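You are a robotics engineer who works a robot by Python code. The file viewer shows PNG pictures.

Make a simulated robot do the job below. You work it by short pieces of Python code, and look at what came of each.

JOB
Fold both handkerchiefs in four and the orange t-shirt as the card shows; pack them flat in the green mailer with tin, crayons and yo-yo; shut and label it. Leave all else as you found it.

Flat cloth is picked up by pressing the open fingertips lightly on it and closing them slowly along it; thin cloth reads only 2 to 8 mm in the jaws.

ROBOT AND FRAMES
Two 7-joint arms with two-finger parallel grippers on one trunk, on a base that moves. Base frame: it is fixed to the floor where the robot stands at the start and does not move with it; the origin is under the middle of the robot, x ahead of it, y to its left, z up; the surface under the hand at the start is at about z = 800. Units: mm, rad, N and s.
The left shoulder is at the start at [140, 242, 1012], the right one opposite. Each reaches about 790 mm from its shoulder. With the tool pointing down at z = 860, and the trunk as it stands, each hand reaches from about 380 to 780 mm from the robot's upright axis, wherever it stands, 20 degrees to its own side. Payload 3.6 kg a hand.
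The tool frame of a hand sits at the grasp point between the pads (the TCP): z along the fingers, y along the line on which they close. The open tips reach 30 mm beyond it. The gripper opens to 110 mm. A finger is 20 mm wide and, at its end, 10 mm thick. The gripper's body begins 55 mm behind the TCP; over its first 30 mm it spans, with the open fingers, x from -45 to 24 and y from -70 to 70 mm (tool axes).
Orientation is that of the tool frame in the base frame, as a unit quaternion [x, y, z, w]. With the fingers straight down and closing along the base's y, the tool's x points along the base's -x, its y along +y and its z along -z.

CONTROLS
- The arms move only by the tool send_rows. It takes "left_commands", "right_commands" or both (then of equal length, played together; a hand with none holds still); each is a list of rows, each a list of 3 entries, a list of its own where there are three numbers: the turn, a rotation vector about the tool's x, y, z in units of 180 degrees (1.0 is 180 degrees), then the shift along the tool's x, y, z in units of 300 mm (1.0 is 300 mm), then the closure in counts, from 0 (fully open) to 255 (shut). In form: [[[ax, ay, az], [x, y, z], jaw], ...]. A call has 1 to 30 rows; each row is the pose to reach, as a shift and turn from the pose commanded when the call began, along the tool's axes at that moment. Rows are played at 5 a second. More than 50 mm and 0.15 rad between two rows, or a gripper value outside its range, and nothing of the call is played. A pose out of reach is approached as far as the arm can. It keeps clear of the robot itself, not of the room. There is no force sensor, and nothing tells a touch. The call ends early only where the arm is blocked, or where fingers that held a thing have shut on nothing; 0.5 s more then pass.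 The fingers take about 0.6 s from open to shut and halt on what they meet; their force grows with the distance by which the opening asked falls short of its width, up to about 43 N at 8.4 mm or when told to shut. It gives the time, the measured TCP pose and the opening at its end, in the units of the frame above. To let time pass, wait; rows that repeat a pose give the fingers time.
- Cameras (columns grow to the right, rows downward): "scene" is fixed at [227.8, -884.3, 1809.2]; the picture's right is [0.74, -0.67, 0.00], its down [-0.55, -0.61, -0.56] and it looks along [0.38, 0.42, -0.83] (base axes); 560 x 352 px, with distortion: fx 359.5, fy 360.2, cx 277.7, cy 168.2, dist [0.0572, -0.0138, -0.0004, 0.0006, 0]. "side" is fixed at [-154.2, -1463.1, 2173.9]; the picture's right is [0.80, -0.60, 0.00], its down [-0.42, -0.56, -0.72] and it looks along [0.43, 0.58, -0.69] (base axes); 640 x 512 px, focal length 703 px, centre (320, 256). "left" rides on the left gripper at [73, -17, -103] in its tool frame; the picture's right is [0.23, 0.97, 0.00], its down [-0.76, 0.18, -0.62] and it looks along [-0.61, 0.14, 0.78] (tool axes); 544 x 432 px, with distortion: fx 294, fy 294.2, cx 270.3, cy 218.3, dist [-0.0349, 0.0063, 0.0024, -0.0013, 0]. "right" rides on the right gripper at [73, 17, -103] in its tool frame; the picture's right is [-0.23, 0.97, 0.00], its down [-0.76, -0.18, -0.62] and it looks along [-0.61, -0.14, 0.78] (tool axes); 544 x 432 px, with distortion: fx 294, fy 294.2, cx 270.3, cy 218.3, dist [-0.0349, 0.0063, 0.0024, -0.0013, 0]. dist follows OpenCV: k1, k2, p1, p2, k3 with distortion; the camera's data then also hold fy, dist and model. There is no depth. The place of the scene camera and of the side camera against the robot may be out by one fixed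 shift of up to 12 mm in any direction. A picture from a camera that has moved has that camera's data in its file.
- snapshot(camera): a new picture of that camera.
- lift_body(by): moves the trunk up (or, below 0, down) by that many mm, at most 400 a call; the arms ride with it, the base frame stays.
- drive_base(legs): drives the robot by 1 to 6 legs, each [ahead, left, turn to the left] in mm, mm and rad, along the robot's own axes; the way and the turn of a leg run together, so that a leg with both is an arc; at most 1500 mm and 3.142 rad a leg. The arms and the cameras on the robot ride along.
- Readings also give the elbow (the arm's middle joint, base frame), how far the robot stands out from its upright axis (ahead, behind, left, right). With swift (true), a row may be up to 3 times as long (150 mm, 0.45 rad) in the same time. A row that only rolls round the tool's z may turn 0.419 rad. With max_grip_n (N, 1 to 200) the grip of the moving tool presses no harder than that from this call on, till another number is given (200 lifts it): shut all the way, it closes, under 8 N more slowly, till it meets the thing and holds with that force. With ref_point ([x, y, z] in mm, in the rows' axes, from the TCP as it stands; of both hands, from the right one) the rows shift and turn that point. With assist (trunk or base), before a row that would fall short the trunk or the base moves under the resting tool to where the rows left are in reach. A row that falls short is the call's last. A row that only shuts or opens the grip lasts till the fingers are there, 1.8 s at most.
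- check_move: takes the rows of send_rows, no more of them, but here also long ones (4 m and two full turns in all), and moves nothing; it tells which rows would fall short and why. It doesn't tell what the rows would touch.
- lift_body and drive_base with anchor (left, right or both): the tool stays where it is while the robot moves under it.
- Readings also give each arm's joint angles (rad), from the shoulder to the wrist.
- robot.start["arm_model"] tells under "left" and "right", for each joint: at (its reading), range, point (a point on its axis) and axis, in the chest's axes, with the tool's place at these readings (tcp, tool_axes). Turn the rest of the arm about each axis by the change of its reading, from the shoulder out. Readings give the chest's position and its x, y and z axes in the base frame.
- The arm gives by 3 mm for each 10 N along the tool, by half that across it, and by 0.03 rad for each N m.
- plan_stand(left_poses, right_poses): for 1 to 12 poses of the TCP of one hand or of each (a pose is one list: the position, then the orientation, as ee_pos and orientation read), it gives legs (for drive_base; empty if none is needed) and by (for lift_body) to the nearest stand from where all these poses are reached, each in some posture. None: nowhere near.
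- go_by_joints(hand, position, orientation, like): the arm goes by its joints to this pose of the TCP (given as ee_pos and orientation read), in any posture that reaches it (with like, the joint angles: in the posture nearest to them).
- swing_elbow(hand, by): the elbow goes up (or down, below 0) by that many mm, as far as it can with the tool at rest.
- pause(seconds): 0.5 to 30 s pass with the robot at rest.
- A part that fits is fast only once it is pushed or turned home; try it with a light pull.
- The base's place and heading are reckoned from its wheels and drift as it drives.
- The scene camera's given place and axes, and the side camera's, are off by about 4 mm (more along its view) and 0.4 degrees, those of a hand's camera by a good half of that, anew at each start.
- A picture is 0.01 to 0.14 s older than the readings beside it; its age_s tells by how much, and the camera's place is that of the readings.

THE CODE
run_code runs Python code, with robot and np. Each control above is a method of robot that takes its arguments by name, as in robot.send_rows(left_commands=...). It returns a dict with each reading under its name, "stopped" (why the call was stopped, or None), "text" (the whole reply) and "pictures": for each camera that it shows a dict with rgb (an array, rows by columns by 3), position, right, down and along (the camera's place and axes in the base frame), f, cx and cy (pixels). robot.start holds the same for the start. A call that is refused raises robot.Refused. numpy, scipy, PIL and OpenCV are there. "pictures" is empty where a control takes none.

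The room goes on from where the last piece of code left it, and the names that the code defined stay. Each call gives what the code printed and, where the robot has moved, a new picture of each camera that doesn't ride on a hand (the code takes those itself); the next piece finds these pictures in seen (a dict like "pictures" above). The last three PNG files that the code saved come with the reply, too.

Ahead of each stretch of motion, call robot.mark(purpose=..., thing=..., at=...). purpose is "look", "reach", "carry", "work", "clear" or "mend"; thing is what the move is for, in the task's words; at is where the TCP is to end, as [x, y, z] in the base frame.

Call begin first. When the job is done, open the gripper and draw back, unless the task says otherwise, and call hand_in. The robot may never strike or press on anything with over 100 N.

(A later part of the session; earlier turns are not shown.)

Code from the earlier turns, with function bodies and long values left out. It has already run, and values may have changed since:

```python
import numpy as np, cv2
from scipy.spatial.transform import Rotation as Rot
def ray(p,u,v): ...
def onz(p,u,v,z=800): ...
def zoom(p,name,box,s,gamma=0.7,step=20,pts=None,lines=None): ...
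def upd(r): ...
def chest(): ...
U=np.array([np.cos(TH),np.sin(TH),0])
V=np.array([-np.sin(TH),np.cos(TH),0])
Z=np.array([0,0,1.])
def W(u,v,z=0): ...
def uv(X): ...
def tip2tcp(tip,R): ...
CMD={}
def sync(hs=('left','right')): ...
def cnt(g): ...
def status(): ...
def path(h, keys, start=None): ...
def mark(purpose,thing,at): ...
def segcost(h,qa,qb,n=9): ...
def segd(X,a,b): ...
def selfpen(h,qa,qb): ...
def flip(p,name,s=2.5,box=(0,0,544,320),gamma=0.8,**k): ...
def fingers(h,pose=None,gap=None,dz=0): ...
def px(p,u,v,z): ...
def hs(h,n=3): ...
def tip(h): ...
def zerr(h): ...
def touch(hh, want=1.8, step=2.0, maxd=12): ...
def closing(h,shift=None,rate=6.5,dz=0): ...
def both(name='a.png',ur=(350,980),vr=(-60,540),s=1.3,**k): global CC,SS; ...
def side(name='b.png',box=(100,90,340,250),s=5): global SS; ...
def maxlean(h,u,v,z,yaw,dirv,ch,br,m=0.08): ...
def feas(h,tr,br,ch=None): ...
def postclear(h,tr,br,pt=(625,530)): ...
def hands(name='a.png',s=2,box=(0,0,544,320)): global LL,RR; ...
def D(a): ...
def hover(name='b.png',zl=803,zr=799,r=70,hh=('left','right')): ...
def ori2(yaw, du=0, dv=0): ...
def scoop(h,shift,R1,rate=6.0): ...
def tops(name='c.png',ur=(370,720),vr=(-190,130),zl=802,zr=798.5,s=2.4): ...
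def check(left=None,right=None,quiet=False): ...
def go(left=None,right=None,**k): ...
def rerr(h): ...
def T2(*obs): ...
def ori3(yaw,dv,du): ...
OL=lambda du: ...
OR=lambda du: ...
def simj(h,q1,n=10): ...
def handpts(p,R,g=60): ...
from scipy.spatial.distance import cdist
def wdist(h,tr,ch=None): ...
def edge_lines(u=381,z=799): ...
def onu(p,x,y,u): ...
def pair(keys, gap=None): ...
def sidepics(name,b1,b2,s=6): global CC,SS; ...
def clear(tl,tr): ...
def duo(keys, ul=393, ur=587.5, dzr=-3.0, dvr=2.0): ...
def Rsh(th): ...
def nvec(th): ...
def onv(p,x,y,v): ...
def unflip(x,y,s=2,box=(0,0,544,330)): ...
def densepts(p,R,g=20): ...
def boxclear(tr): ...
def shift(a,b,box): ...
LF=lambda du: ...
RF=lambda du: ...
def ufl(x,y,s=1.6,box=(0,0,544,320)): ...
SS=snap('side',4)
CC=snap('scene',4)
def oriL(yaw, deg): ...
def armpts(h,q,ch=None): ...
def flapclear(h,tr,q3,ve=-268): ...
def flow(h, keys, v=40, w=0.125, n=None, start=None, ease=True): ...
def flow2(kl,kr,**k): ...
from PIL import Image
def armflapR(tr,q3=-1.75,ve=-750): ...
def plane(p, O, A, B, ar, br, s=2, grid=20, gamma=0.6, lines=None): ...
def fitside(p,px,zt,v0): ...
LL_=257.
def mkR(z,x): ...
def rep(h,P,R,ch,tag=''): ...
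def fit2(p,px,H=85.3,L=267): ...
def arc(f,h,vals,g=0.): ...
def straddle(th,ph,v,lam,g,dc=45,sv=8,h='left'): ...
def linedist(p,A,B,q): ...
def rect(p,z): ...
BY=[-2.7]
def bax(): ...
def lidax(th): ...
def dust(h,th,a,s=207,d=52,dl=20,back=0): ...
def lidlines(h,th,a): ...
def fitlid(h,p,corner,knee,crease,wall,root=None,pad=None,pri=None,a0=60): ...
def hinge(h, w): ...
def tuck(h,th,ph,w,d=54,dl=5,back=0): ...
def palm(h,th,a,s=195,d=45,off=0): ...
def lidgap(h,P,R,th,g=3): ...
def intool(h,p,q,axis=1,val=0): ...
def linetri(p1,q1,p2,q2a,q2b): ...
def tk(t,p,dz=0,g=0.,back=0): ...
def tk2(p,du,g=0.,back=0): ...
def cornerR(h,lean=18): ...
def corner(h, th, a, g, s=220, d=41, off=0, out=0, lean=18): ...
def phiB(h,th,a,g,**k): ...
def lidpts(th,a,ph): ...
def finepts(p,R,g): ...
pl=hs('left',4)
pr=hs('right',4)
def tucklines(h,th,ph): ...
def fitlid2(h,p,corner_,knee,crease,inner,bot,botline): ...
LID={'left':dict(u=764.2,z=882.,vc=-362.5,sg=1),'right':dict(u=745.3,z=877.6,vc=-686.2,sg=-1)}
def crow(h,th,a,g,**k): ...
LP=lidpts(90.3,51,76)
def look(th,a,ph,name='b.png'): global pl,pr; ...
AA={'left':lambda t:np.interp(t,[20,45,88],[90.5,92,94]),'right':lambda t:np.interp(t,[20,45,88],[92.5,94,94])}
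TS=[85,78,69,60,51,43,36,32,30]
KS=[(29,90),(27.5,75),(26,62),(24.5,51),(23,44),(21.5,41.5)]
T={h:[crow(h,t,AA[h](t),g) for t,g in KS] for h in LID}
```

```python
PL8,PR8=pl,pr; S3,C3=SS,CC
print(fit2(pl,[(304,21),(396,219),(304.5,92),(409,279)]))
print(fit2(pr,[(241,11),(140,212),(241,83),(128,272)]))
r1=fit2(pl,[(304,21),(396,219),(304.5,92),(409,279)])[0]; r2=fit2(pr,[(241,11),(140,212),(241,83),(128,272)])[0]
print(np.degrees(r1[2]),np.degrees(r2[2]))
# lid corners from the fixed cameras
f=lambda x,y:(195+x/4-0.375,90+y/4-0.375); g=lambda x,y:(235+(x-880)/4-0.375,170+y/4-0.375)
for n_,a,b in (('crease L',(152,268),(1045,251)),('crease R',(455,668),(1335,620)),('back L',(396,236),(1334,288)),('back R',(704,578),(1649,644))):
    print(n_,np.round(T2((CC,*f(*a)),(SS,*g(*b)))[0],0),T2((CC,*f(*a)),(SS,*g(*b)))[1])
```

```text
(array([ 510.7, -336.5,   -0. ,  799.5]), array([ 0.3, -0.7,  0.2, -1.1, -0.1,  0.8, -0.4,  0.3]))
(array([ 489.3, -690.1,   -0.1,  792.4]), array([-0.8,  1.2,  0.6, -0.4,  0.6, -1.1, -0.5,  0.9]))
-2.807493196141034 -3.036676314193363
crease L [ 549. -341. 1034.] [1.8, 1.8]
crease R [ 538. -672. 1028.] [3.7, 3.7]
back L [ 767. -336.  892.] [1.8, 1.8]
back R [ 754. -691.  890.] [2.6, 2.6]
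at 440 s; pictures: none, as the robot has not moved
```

```python
BY[0]=-2.9
LID={'left':dict(u=773.7,z=884.,vc=-364.4,sg=1),'right':dict(u=753.7,z=877.,vc=-689.,sg=-1)}
from scipy.optimize import brentq
def strad(th,ph,g=80,dc=46,c=0,w=150,off=0,h='left'):
    Ub,Vb=bax(); es,n=lidax(th); p=np.radians(ph); et=es*np.cos(p)+n*np.sin(p); no=es*np.sin(p)-n*np.cos(p); H=hinge(h,w)
    N=H+LL_*es+dc*et+(1.5+off)*no; y=lambda l:Ub*np.cos(l)+Z*np.sin(l)
    l=brentq(lambda l:-(N+g*y(l)-H)@n-1.5-c,-0.8,1.0); z=Ub*np.sin(l)-Z*np.cos(l)
    return N+g/2*y(l),mkR(z,LID[h]['sg']*Vb),np.degrees(l),(N+g*y(l)-H)@es
for th,ph in ((33,76),(27,95),(23,103),(13,101)): P,R,l,s=strad(th,ph); print(th,ph,uv(P).round(),round(l,1),round(s))
c1,A1=chest(); p1=np.degrees(np.arcsin(-A1[2,0])); print('pitch',p1)
def chest_for(dz):
    f=-dz/247.; return c1+U*92*f**0.85+Z*dz, Rot.from_rotvec(V*np.radians((19.8-p1)*f**0.85)).as_matrix()@A1
Ub,Vb=bax(); RS=ori2(BY[0],-6,0); PS=hinge('right',135)+Ub*(3+10+4)-Z*24
for dz in (-130,-170):
    ch=chest_for(dz); print(dz,uv(ch[0])); rep('right',PS,RS,ch,'stop'); rep('right',PS+Z*50,RS,ch,'stop+')
    for th,ph in ((33,76),(23,103),(13,101)): rep('left',*strad(th,ph)[:2],ch,'str')
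    rep('left',W(535,-502,886),ori3(-93,0,-3),ch,'press')
```

```text
33 76 [ 556. -504.  995.] 1.9 204
27 95 [ 558. -504.  965.] 9.4 190
23 103 [ 559. -504.  948.] 12.7 183
13 101 [ 550. -503.  911.] 22.9 185
pitch 4.928170984896284
-130 [ 207.5 -499.7 1135.8]
r stop [778.0, -555.0, 853.0] [1.71, 0.11, -1.6, 0.93, 1.95, -1.69, 1.4] el[539.0, -746.0, 1100.0] m0.51
r stop+ [778.0, -555.0, 903.0] [1.8, 0.12, -1.6, 0.96, 2.06, -1.78, 1.44] el[540.0, -749.0, 1129.0] m0.52
l str [556.0, -504.0, 995.0] [2.09, 0.23, -1.6, 1.82, 2.4, -1.86, 0.55] el[524.0, -215.0, 1217.0] m0.46
l str [559.0, -504.0, 948.0] [2.37, 0.14, -2.0, 1.99, 2.11, -1.28, 0.47] el[496.0, -241.0, 1289.0] m0.53
l str [550.0, -503.0, 911.0] [2.39, 0.03, -2.1, 2.14, 1.75, -1.19, 0.81] el[495.0, -272.0, 1291.0] m0.37
l press [535.0, -502.0, 886.0] [2.06, 0.18, -1.9, 1.95, 2.07, -1.46, 0.51] el[530.0, -229.0, 1201.0] m0.57
-170 [ 221.2 -499.7 1095.8]
r stop [778.0, -555.0, 853.0] [1.82, 0.16, -1.6, 1.06, 2.03, -1.77, 1.5] el[553.0, -762.0, 1083.0] m0.56
r stop+ [778.0, -555.0, 903.0] [1.92, 0.16, -1.6, 1.06, 2.15, -1.85, 1.53] el[552.0, -762.0, 1113.0] m0.56
l str [556.0, -504.0, 995.0] [2.16, 0.23, -1.5, 1.82, 2.53, -1.99, 0.65] el[534.0, -215.0, 1189.0] m0.33
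l str [559.0, -504.0, 948.0] [2.46, 0.18, -1.9, 2.01, 2.23, -1.39, 0.49] el[499.0, -230.0, 1263.0] m0.51
l str [550.0, -503.0, 911.0] [2.5, 0.08, -2.0, 2.18, 1.9, -1.27, 0.78] el[495.0, -258.0, 1271.0] m0.34
l press [535.0, -502.0, 886.0] [2.36, 0.13, -2.0, 1.99, 2.24, -1.27, 0.41] el[518.0, -242.0, 1234.0] m0.52
at 440 s; pictures: none, as the robot has not moved
```

```python
P0,R0,_,_=strad(33,76)
kl=[(W(497,-331,926),None,50),(W(496,-330,1020),ori3(-60,10,-10),64),(W(528,-420,1125),ori3(-82,4,-5),76),(P0+Z*172-U*2,R0,80)]
kr=[(W(478,-697,922),None,50),(W(484,-712,1020),ori3(35,-10,-10),64),(W(580,-650,1100),ori3(15,-4,-8),86),(W(700,-575,1108),RS,100)]
T=flow2(kl,kr,v=44,w=0.135)
def panel(th):
    es,n=lidax(th); return uv(np.array([hinge(h,w)+s*es for h in LID for w in np.arange(0,166,8) for s in np.arange(0,258,8)]))
LP=np.vstack([lidpts(33,89,76),panel(33)])
for h in T: print(h,[int(cdist(finepts(*a),LP).min()) for a in T[h]])
print(min(clear(T['left'],T['right'])),wdist('right',T['right']),wdist('left',T['left']))
print([int(cdist(finepts(T[h][-1][0]-Z*130,*T[h][-1][1:]),LP).min()) for h in T])
mark('mend','mailer',T['left'][-1][0])
go(**T)
r=upd(robot.lift_body(by=-130)); print(r['stopped']); sync(); status()
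pl=hs('left',3); pr=hs('right',3)
Image.fromarray((255*(np.hstack([pl['rgb'],pr['rgb']])/255.)**0.6).astype(np.uint8)).resize((1632,648)).save('h.png')
sidepics('a.png',(195,90,415,320),(235,170,455,410),s=4)
```

```text
left [13, 25, 25, 38, 43, 61, 84, 105, 127, 141, 146]
right [11, 18, 30, 54, 61, 71, 82, 99, 120, 137, 147]
8 [299, 280, 273, 276, 301, 340, 378, 424, 469, 513, 533] [320, 303, 293, 289, 300, 321, 349, 378, 413, 446, 463]
[33, 38]
l uv [ 553.  -503.7 1196.7] tip [ 554.1 -503.8 1166.7] err [-0.2 -0.2 -0.3] 0.003 gap 79.0 q [1.98, 0.2, -1.58, 1.59, 2.5, -1.97, 0.42] el [ 468.3 -225.1 1362.9]
r uv [ 696.9 -575.4 1137.8] tip [ 700.  -575.4 1108. ] err [ 0.  -0.4 -0. ] 0.004 gap 98.6 q [1.75, 0.24, -1.51, 1.17, 2.19, -1.98, 1.62] el [ 482.5 -787.8 1294.1]
base [ 124.5 -499.7] 0.1 chest [ 154.5 -499.5 1265.9] t 442.5 stopped None
None
l uv [ 552.4 -504.  1067.9] tip [ 553.4 -504.  1037.9] err [0. 0. 0.] 0.0 gap 79.0 q [2.2, 0.22, -1.66, 1.74, 2.53, -1.83, 0.44] el [ 495.8 -218.7 1261.1]
r uv [ 696.6 -575.3 1008.5] tip [ 699.8 -575.3  978.7] err [0. 0. 0.] 0.0 gap 98.6 q [1.95, 0.33, -1.63, 1.4, 2.24, -1.88, 1.72] el [ 513.8 -814.1 1184.9]
base [ 124.5 -499.7] 0.1 chest [ 193.7 -499.4 1136.3] t 444.7 stopped None
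at 445 s; pictures: scene, side, h.png, a.png
```

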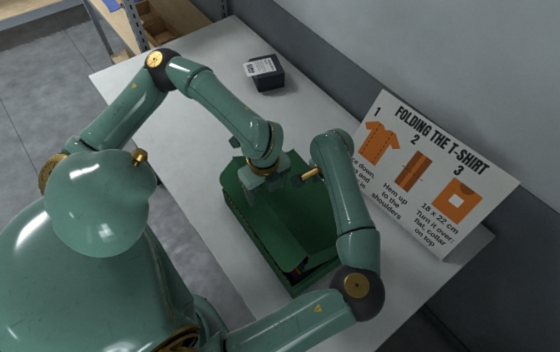

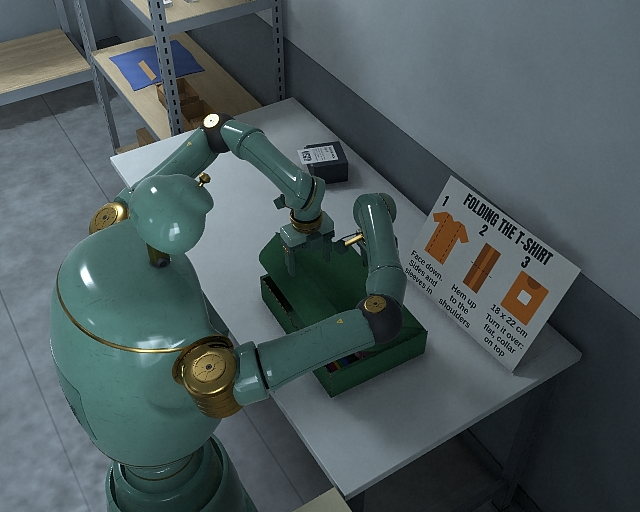

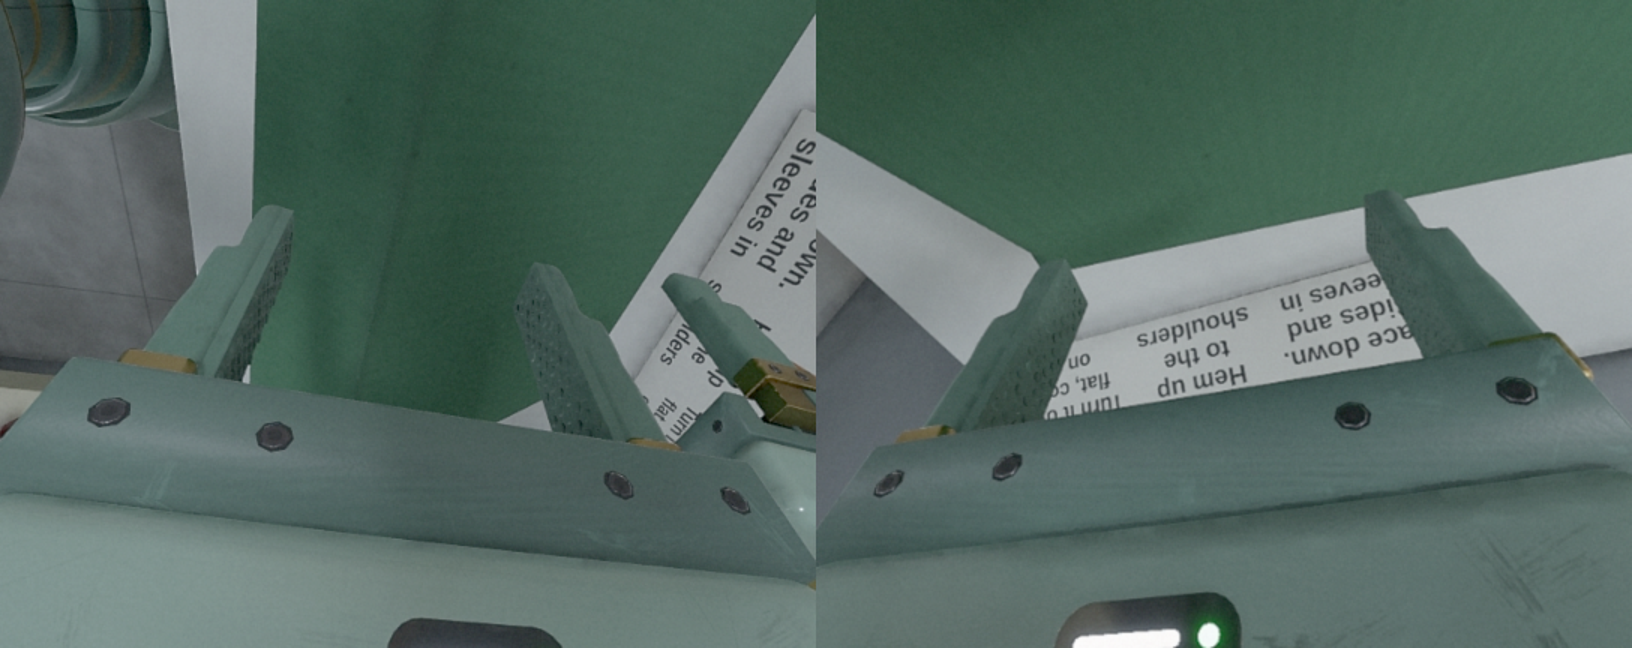

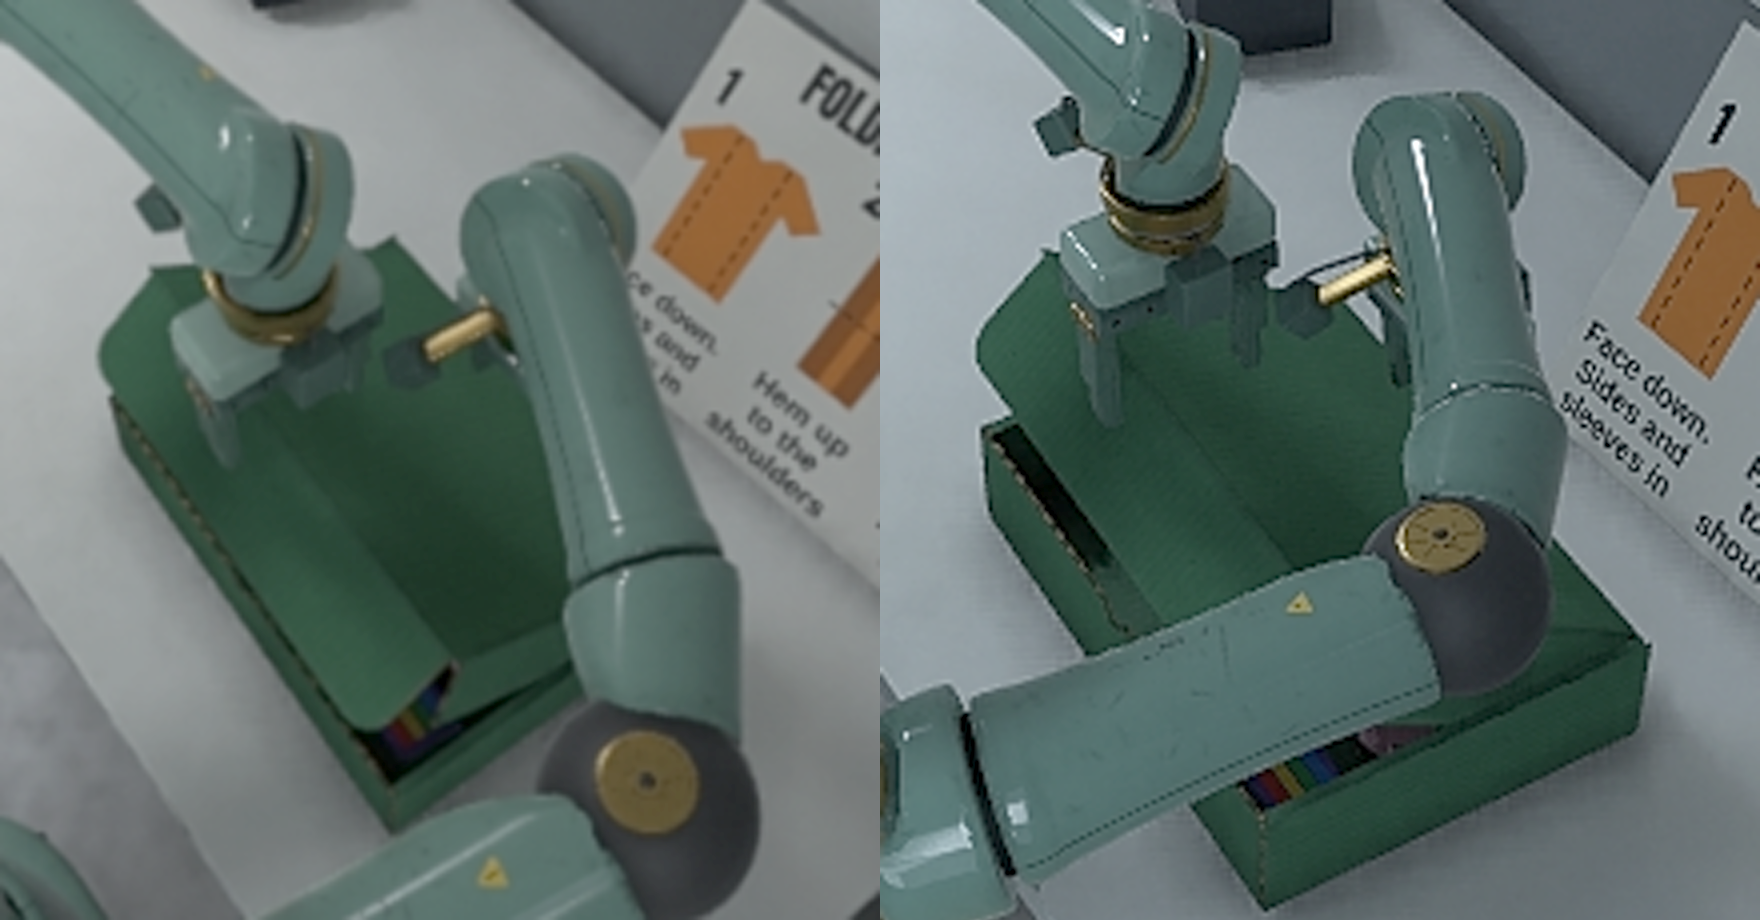

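```python
print('R back edge',[uv(onz(pr,*q,879)).round(1).tolist() for q in ((172,178),(300,148),(420,125),(540,103))], 'model',uv(hinge('right',0)+Ub*3),uv(hinge('right',135)+Ub*3))
def cyl(p,q,C,r):
    # angle (deg, about the hinge direction) at which the ray meets a cylinder of radius r about the line through C
    d=ray(p,*q); o=p['position']-C; f=lambda X:np.array([-X@Ub,X[2]]); d2,o2=f(d),f(o); a,b,c=d2@d2,2*o2@d2,o2@o2-r*r; D=b*b-4*a*c
    if D<0: return None
    return [round(float(np.degrees(np.arctan2(*(o2+t*d2)[::-1]))),1) for t in ((-b-np.sqrt(D))/(2*a),(-b+np.sqrt(D))/(2*a))]
print('crease',[cyl(pl,q,hinge('left',0),258.5) for q in ((291,5),(268,125),(238,265))])
for th in (32,33,34): print(th,'edge',[cyl(pl,q,hinge('left',0)+LL_*lidax(th)[0],78) for q in ((171,3),(168.5,135),(166,250))])
print('L back edge',[uv(onz(pl,*q,886)).round(1).tolist() for q in ((540,13),(470,122),(408,220))], 'model',uv(hinge('left',150)+Ub*3))
zoom(pl,'a.png',(120,0,544,290),3,step=20,gamma=0.5,lines=tucklines('left',33,70)+[[hinge('left',w)+LL_*lidax(33)[0] for w in (100,326)]])
print(np.round(T2((CC,*f(152,268)),(SS,*g(1045,251)))[0]),np.round(T2((CC,*f(100,350)),(SS,*g(978,340)))[0]))
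```

```text
R back edge [[750.9, -680.1, 879.0], [754.3, -558.9, 879.0], [761.1, -457.5, 879.0], [767.7, -361.9, 879.0]] model [ 756.7 -689.2  877. ] [ 763.5 -554.3  877. ]
crease [[30.9, -42.3], [31.7, -44.7], [32.4, -46.9]]
32 edge [[61.7, -36.3], [62.0, -36.9], [61.9, -36.8]]
33 edge [[60.2, -34.8], [60.5, -35.4], [60.4, -35.3]]
34 edge [[58.6, -33.2], [58.9, -33.8], [58.8, -33.7]]
L back edge [[766.9, -401.0, 886.0], [762.3, -497.2, 886.0], [758.2, -628.5, 886.0]] model [ 769.1 -514.4  884. ]
[ 549. -341. 1034.] [ 496. -349.  993.]
at 445 s; pictures: a.png
```

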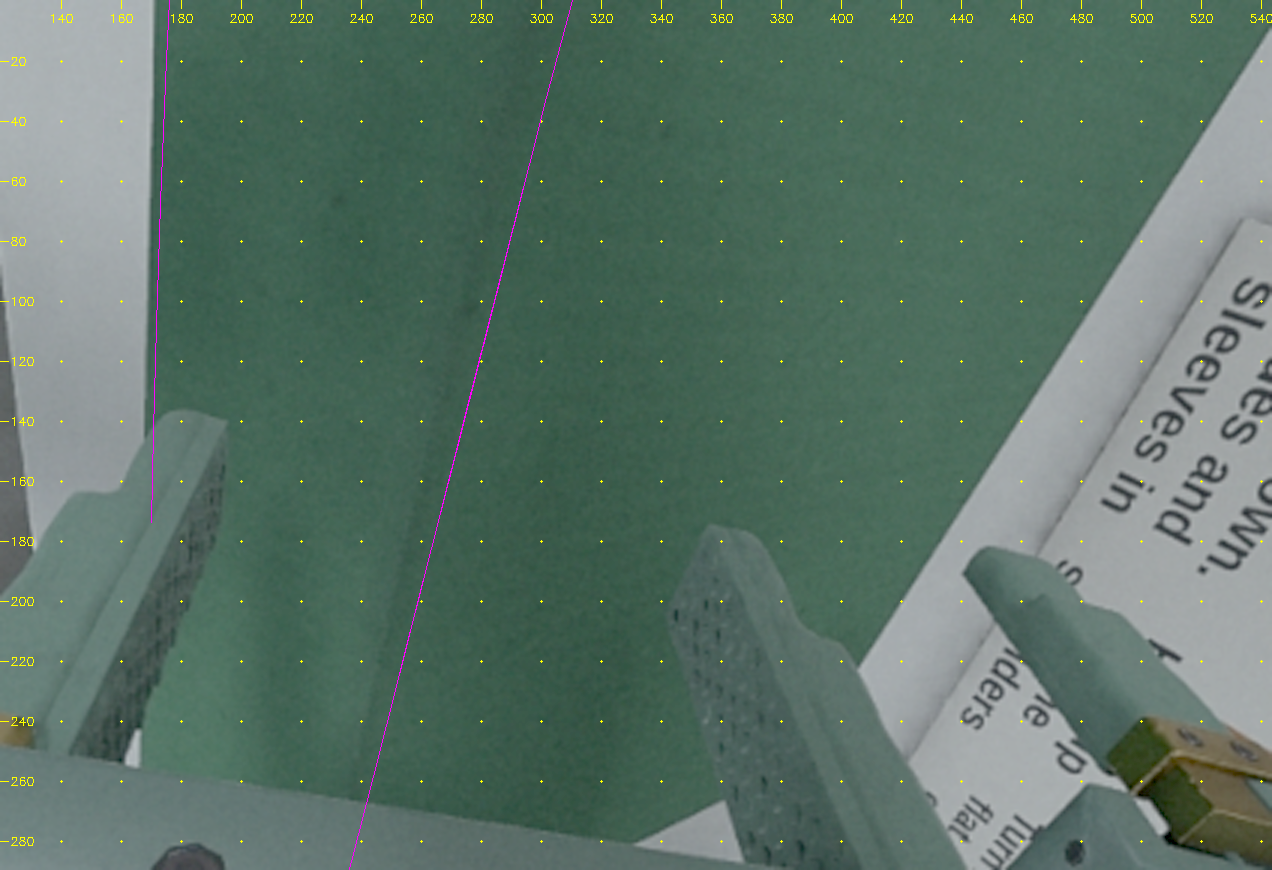

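```python
LID['left']['u']=768.5; LID['right']['u']=747.
PS=hinge('right',135)+Ub*(2+10+2.5+6)-Z*24; print(uv(PS))
P0,R0,l,s=strad(33.5,72,c=4,off=5); print(uv(P0),l)
tr=flow('right',[(PS+Z*75-Ub*16,None,None),(PS+Z*36-Ub*3.8,RS,100)],v=40)
tl=flow('left',[(P0,R0,80)],n=len(tr))
print(clear(tl,tr))
mark('reach','mailer',tl[-1][0])
go(tl,tr)
pl=hs('left',3); pr=hs('right',3)
print('R back edge',[uv(onz(pr,*q,879)).round(1).tolist() for q in ()])
a=zoom(pl,None,(120,0,460,290),2.6,step=20,gamma=0.5,lines=tucklines('left',33.5,72)+[[hinge('left',w)+LL_*lidax(33.5)[0] for w in (100,326)]])
b=zoom(pr,None,(100,0,440,290),2.6,step=20,gamma=0.5,lines=[[hinge('right',w)+Ub*2+Z for w in (30,240)]])
Image.fromarray(np.hstack([a,b])).save('a.png')
```

```text
[ 774.3 -555.2  853. ]
[ 546.8 -503.4 1004.2] 2.6924882413750764
[14, 17, 43, 61, 65]
l uv [ 546.4 -503.3 1032.9] tip [ 547.8 -503.3 1002.9] err [ 1.1  0.  -1.2] 0.004 gap 79.0 q [2.14, 0.22, -1.68, 1.81, 2.42, -1.77, 0.48] el [ 502.8 -217.1 1244. ]
r uv [ 768.  -554.7  917.7] tip [ 771.1 -554.7  887.9] err [ 0.6  0.3 -1.1] 0.003 gap 98.6 q [1.74, 0.1, -1.6, 0.9, 2.03, -1.74, 1.4] el [ 527.6 -741.6 1120.9]
base [ 124.6 -499.7] 0.1 chest [ 194.7 -499.5 1135.8] t 446.7 stopped None
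R back edge []
at 447 s; pictures: scene, side, a.png
```

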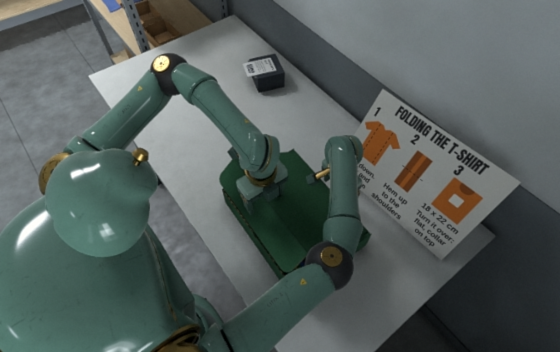

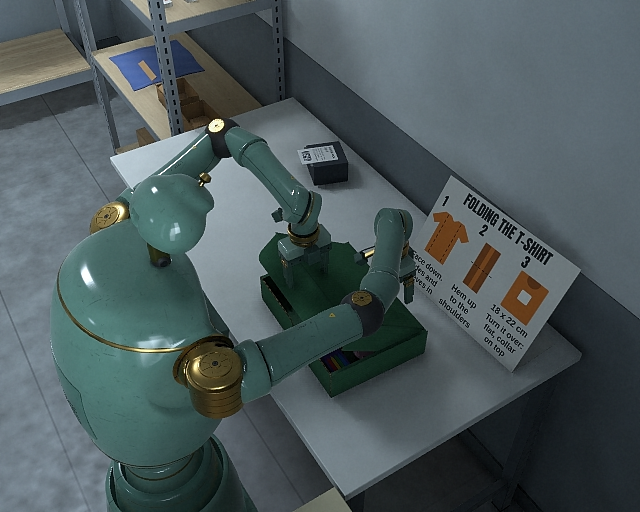

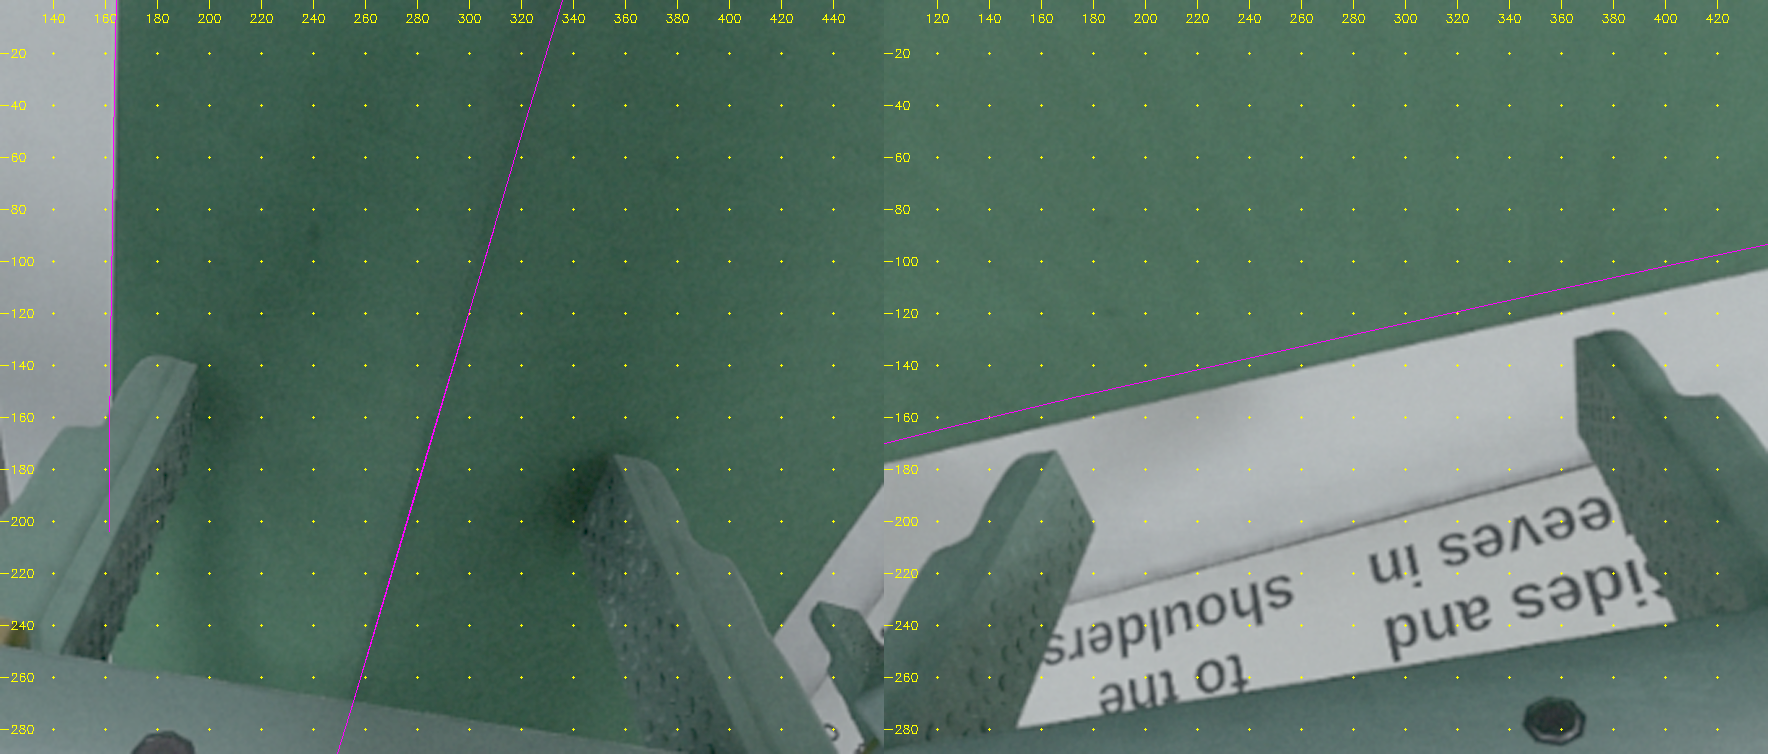

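```python
be=[uv(onz(pr,*q,879)).round(1).tolist() for q in ((140,167.5),(280,134.5),(400,110.5))]; print(be)
LID['right']['u']=751.5
PS=hinge('right',135)+Ub*(2+10+2.5)-Z*24; print(uv(PS))
tr=path('right',[(PS+Z*20+Ub*2.5,None,None,1),(PS+Ub*4,None,None,1),(PS,None,None,1)])
def srow(th,ph,g=80,**k):
    P,R,l,s=strad(th,ph,g,**k); return (tip2tcp(P,R),R,float(g))
KS=[(33.3,73,4,2),(32.8,75,3,0),(31.5,81,3,0),(29.5,89,3,0),(27,96,2,0),(24.5,101,1,0),(22.3,103,0,0),(21,103,0,0)]
tl=[(CMD['left'][0],CMD['left'][1],80.)]+[srow(t,p,c=c,off=o) for t,p,c,o in KS]
tr=tr+[tr[-1]]*(len(tl)-len(tr))
print(clear(tl,tr))
mark('work','mailer',tl[-1][0])
go(tl,tr)
def look2(th,ph):
    global pl,pr
    pl=hs('left',3); pr=hs('right',3)
    fw=[[hinge('left',w)-Ub*262.5 for w in (60,326)]]
    a=zoom(pl,None,(60,0,400,290),2.6,step=20,gamma=0.5,lines=tucklines('left',th,ph)+fw)
    b=zoom(pr,None,(100,0,440,290),2.6,step=20,gamma=0.5,lines=[[hinge('right',w)+Ub*2+Z for w in (30,240)]])
    Image.fromarray(np.hstack([a,b])).save('b.png')
    sidepics('a.png',(195,90,415,320),(235,170,455,410),s=4)
look2(21,103)
```

```text
[[756.1, -620.9, 879.0], [759.2, -543.8, 879.0], [763.1, -485.3, 879.0]]
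[ 772.8 -554.9  853. ]
[69, 68, 62, 62, 61, 63, 63, 64, 66]
l uv [ 544.1 -503.1  969.8] tip [ 551.7 -503.5  940.8] err [-0.3  0.2 -0.1] 0.001 gap 79.4 q [2.06, 0.22, -1.77, 2.0, 2.01, -1.64, 0.66] el [ 512.  -218.2 1216.1]
r uv [ 770.2 -555.3  882.7] tip [ 773.4 -555.3  852.9] err [ 0.6 -0.4 -0.1] 0.003 gap 98.6 q [1.67, 0.08, -1.61, 0.86, 1.96, -1.68, 1.35] el [ 526.1 -735.9 1100.9]
base [ 124.6 -499.7] 0.1 chest [ 194.5 -499.6 1135.8] t 448.8 stopped None
at 449 s; pictures: scene, side, b.png, a.png
```

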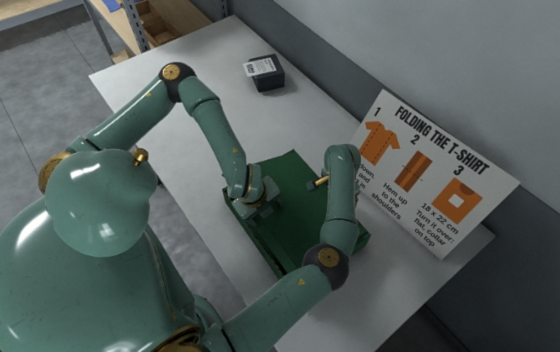

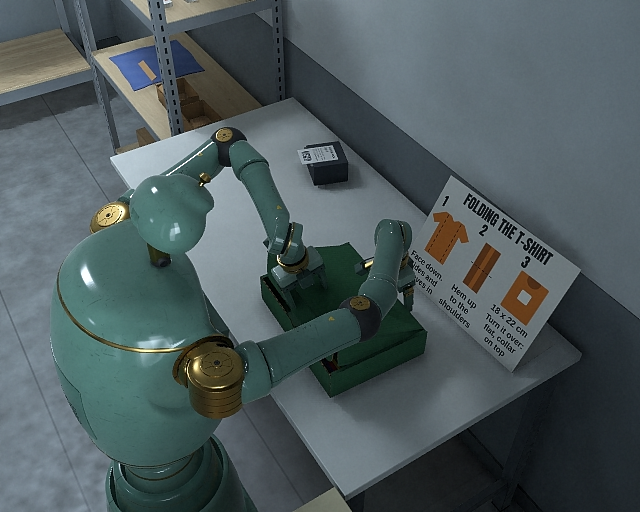

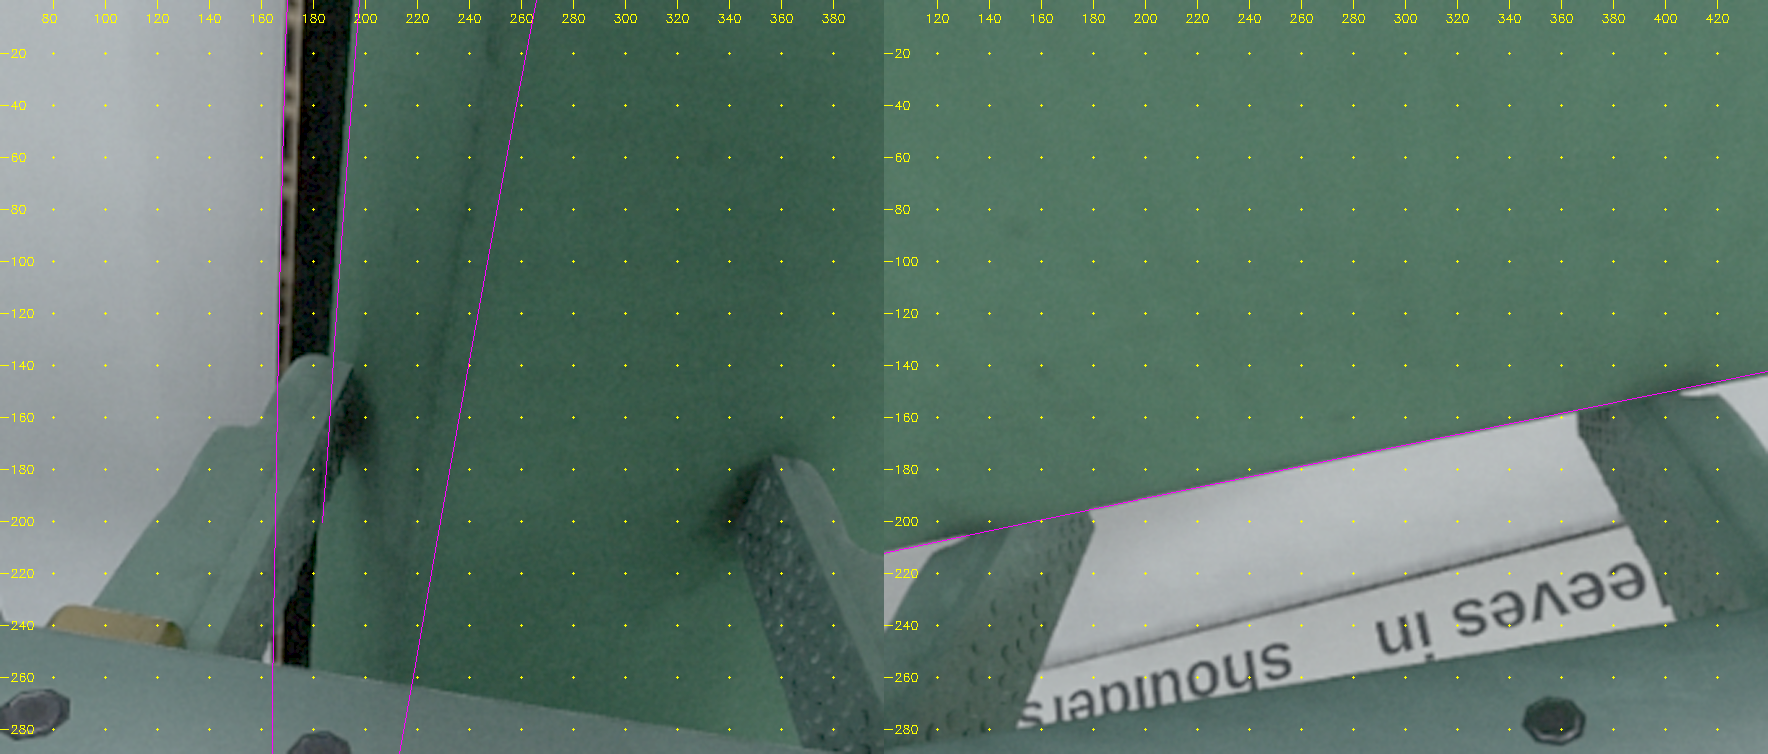

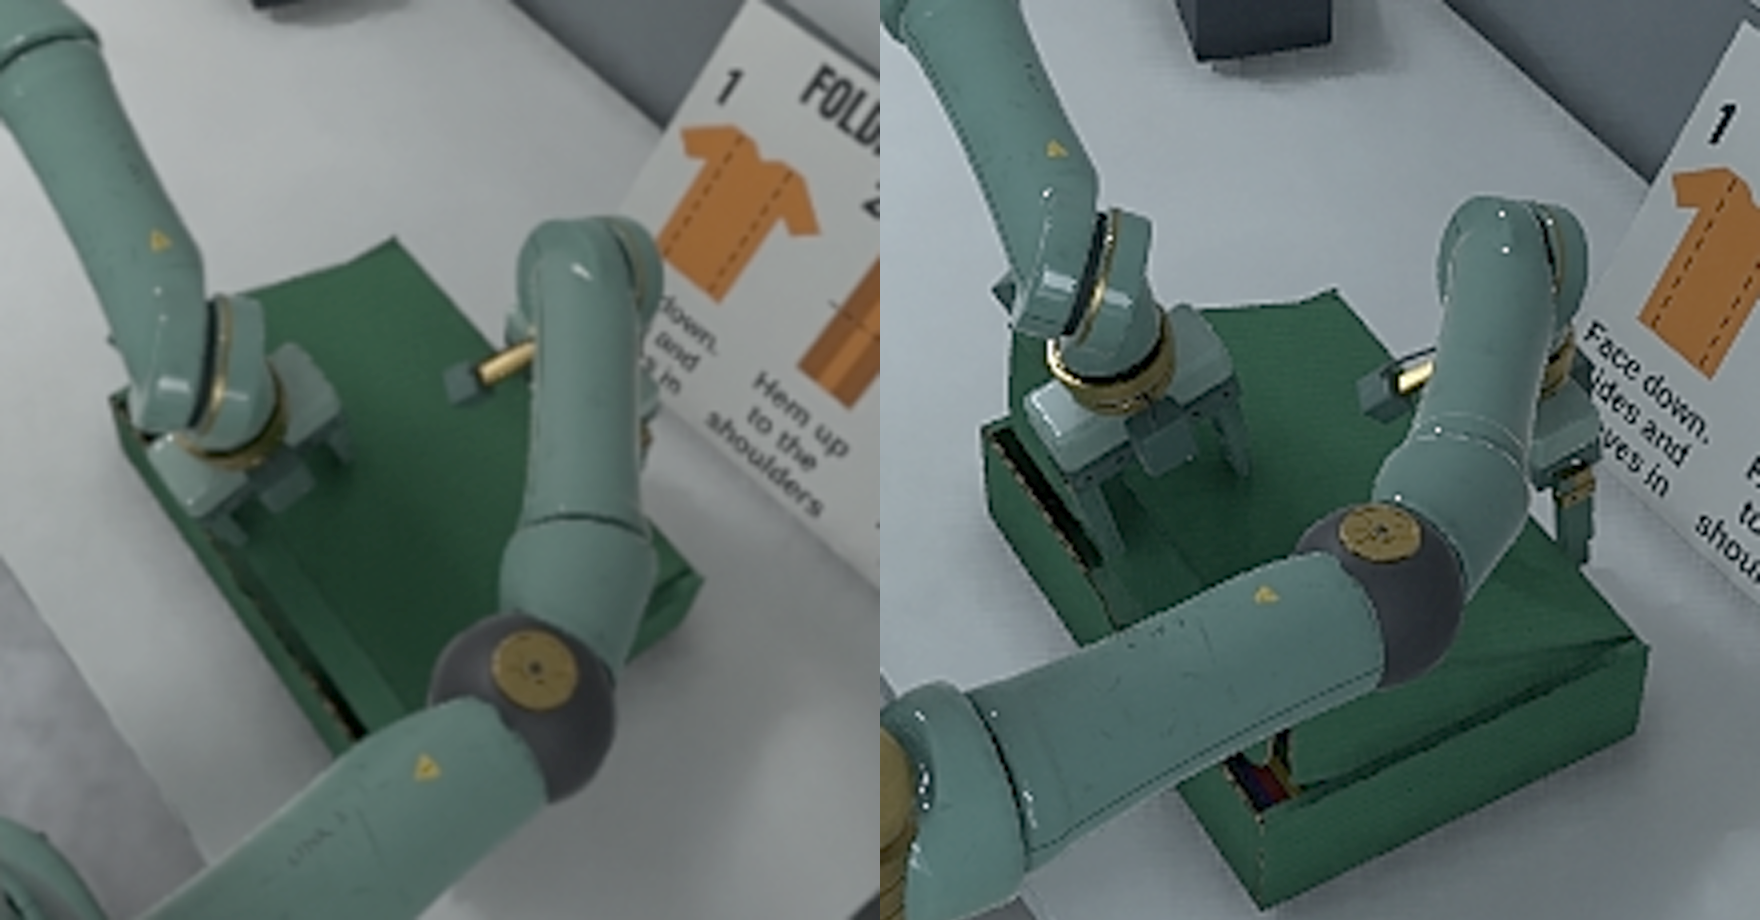

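```python
tl=[srow(t,p) for t,p in ((19,102.6),(16.5,102),(14.3,101.3),(13,100.5))]
mark('work','mailer',tl[-1][0])
go(tl)
look2(13,100.5)
```

```text
l uv [ 532.8 -502.1  938.6] tip [ 544.6 -502.8  911. ] err [ 0.4  0.6 -0.6] 0.007 gap 79.4 q [2.04, 0.18, -1.86, 2.13, 1.76, -1.62, 0.86] el [ 516.  -229.9 1205.9]
r uv [ 770.  -555.3  882.6] tip [ 773.1 -555.3  852.8] err [ 0.4 -0.4 -0.2] 0.001 gap 98.6 q [1.67, 0.08, -1.61, 0.86, 1.96, -1.68, 1.35] el [ 526.2 -736.8 1101. ]
base [ 124.6 -499.7] 0.0 chest [ 194.7 -499.4 1135.8] t 450.1 stopped None
at 450 s; pictures: scene, side, b.png, a.png
```

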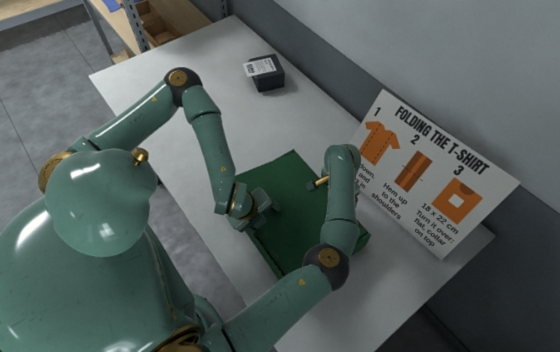

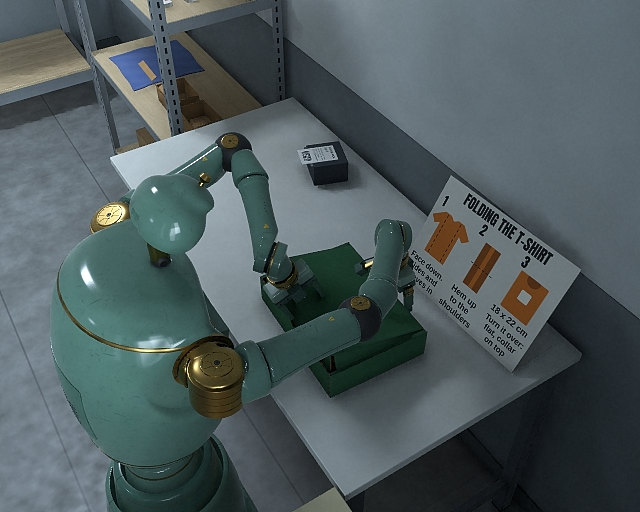

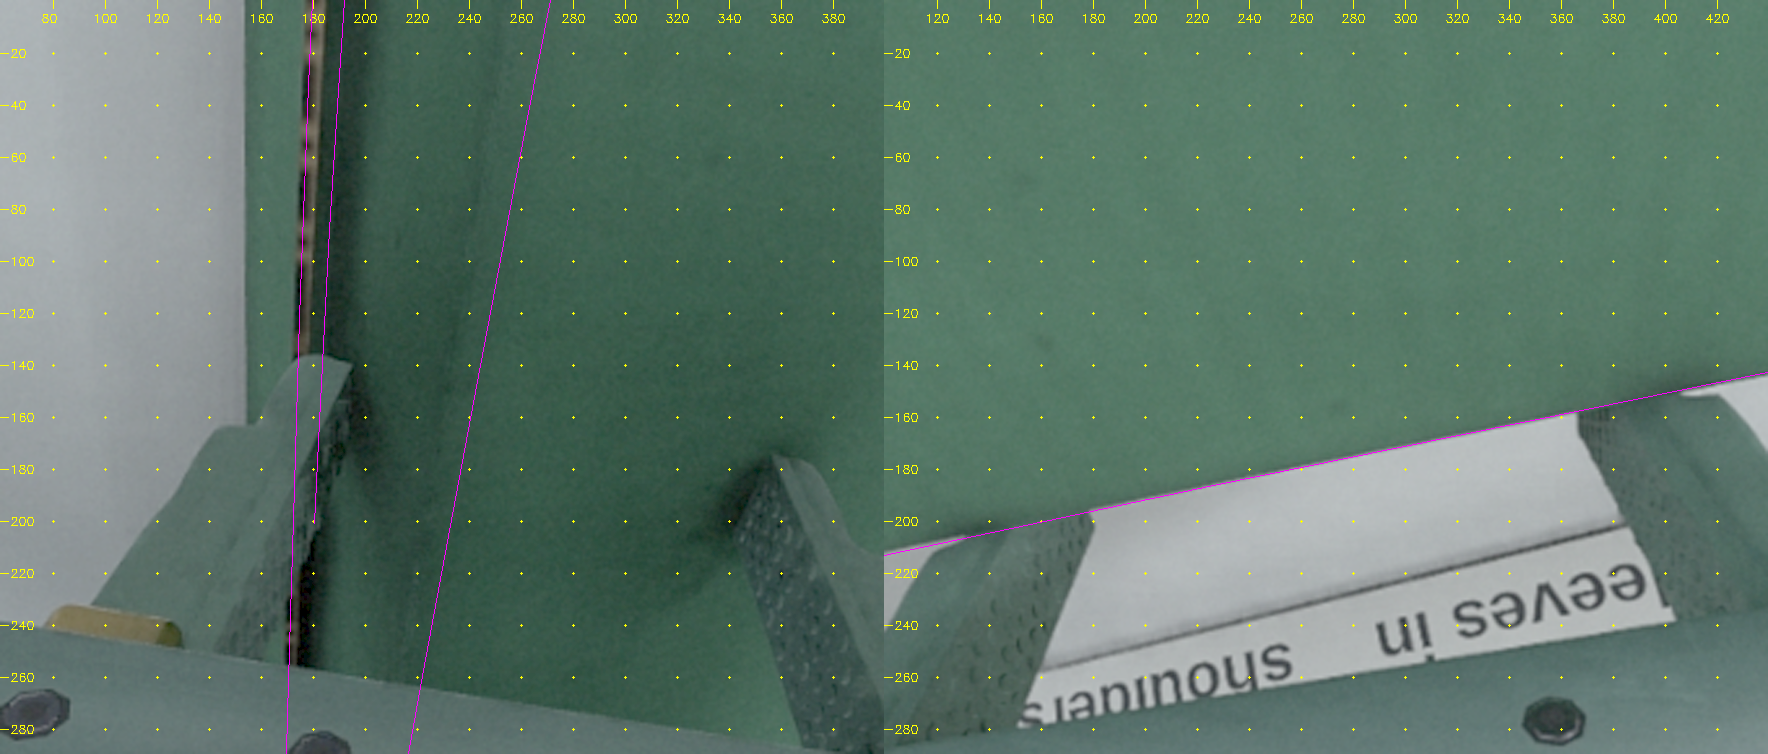

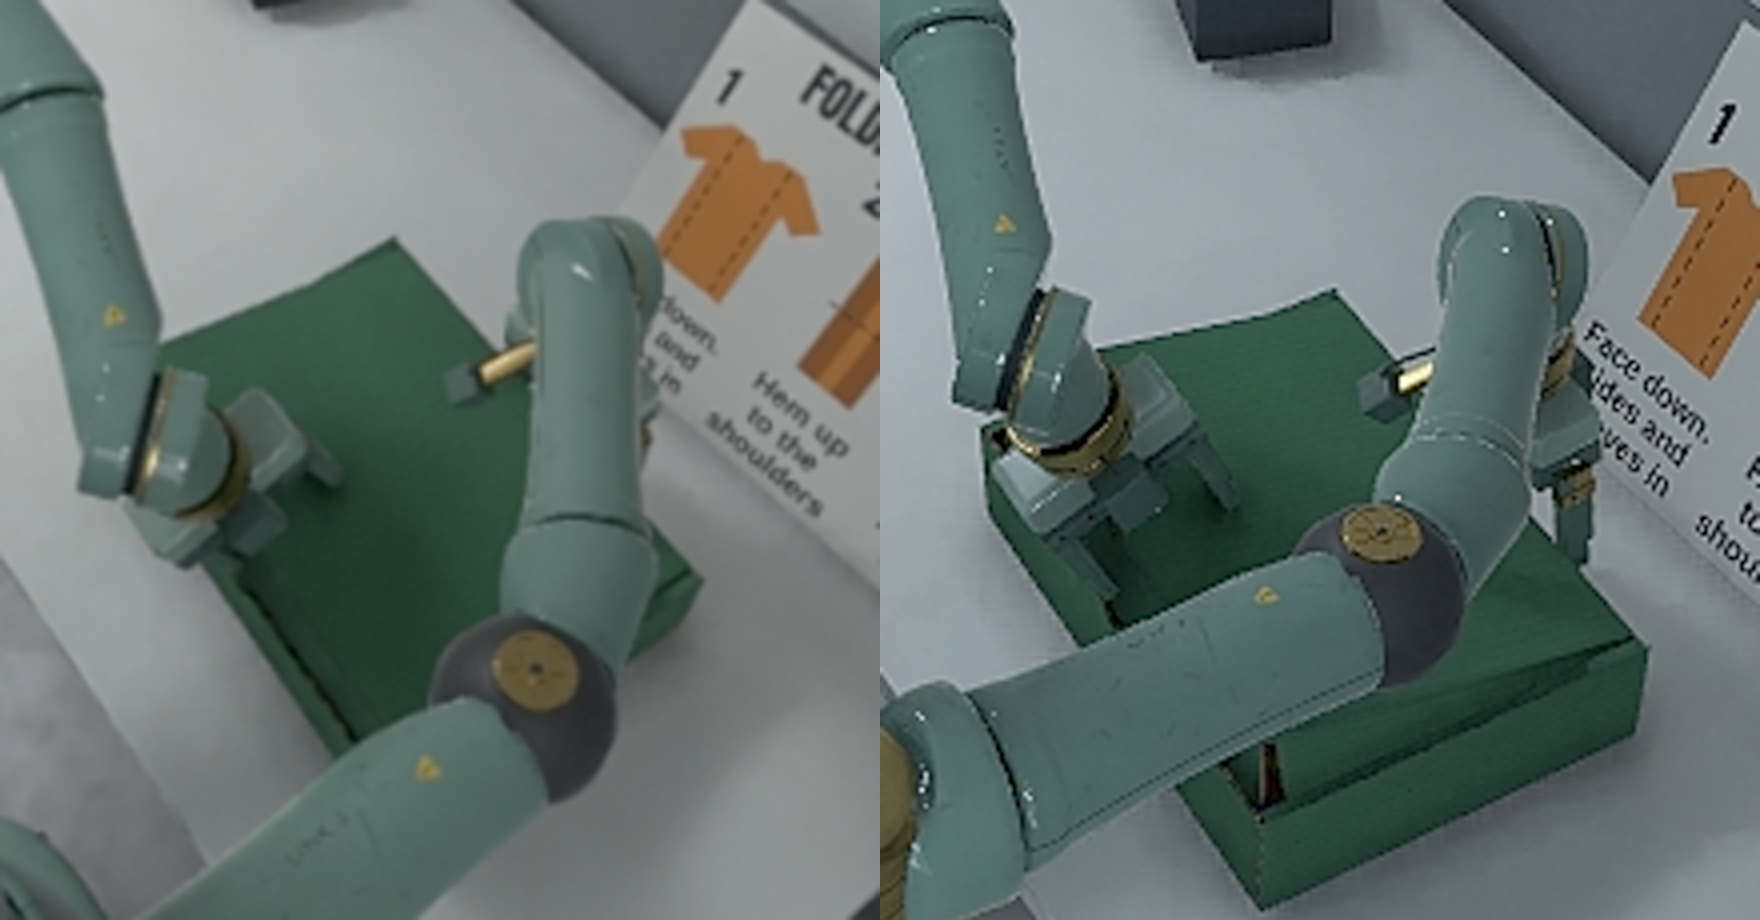

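```python
def prow(th,lam,g,s=185,dz=0,w=150):
    es,n=lidax(th); F=hinge('left',w)+s*es-1.5*n+Z*dz; l=np.radians(lam); y=Ub*np.cos(l)+Z*np.sin(l); R=mkR(Ub*np.sin(l)-Z*np.cos(l),Vb)
    return (tip2tcp(F-y*g/2,R),R,float(g))
print(uv(prow(13,22.9,80)[0]-CMD['left'][0]))
tl=[prow(12.5,17.5,84),prow(11,11,90),prow(8,6,94),prow(4.5,4,94),prow(2,4,94),prow(0.5,4,94)]
mark('work','mailer',tl[-1][0])
go(tl)
look2(0.5,91)
```

```text
[ 0.4 -0.  -0. ]
l uv [ 528.2 -502.4  913.2] tip [ 530.5 -502.5  883.3] err [ 0.9 -0.  -0.6] 0.009 gap 93.9 q [1.93, 0.2, -1.82, 1.94, 2.03, -1.58, 0.57] el [ 521.4 -221.5 1174. ]
r uv [ 769.5 -554.9  881.8] tip [ 772.6 -555.   852. ] err [-0.2 -0.  -1. ] 0.003 gap 98.6 q [1.67, 0.08, -1.61, 0.86, 1.96, -1.68, 1.35] el [ 526.2 -736.8 1101. ]
base [ 124.6 -499.7] 0.1 chest [ 194.7 -499.3 1135.8] t 451.6 stopped None
at 452 s; pictures: scene, side, b.png, a.png
```

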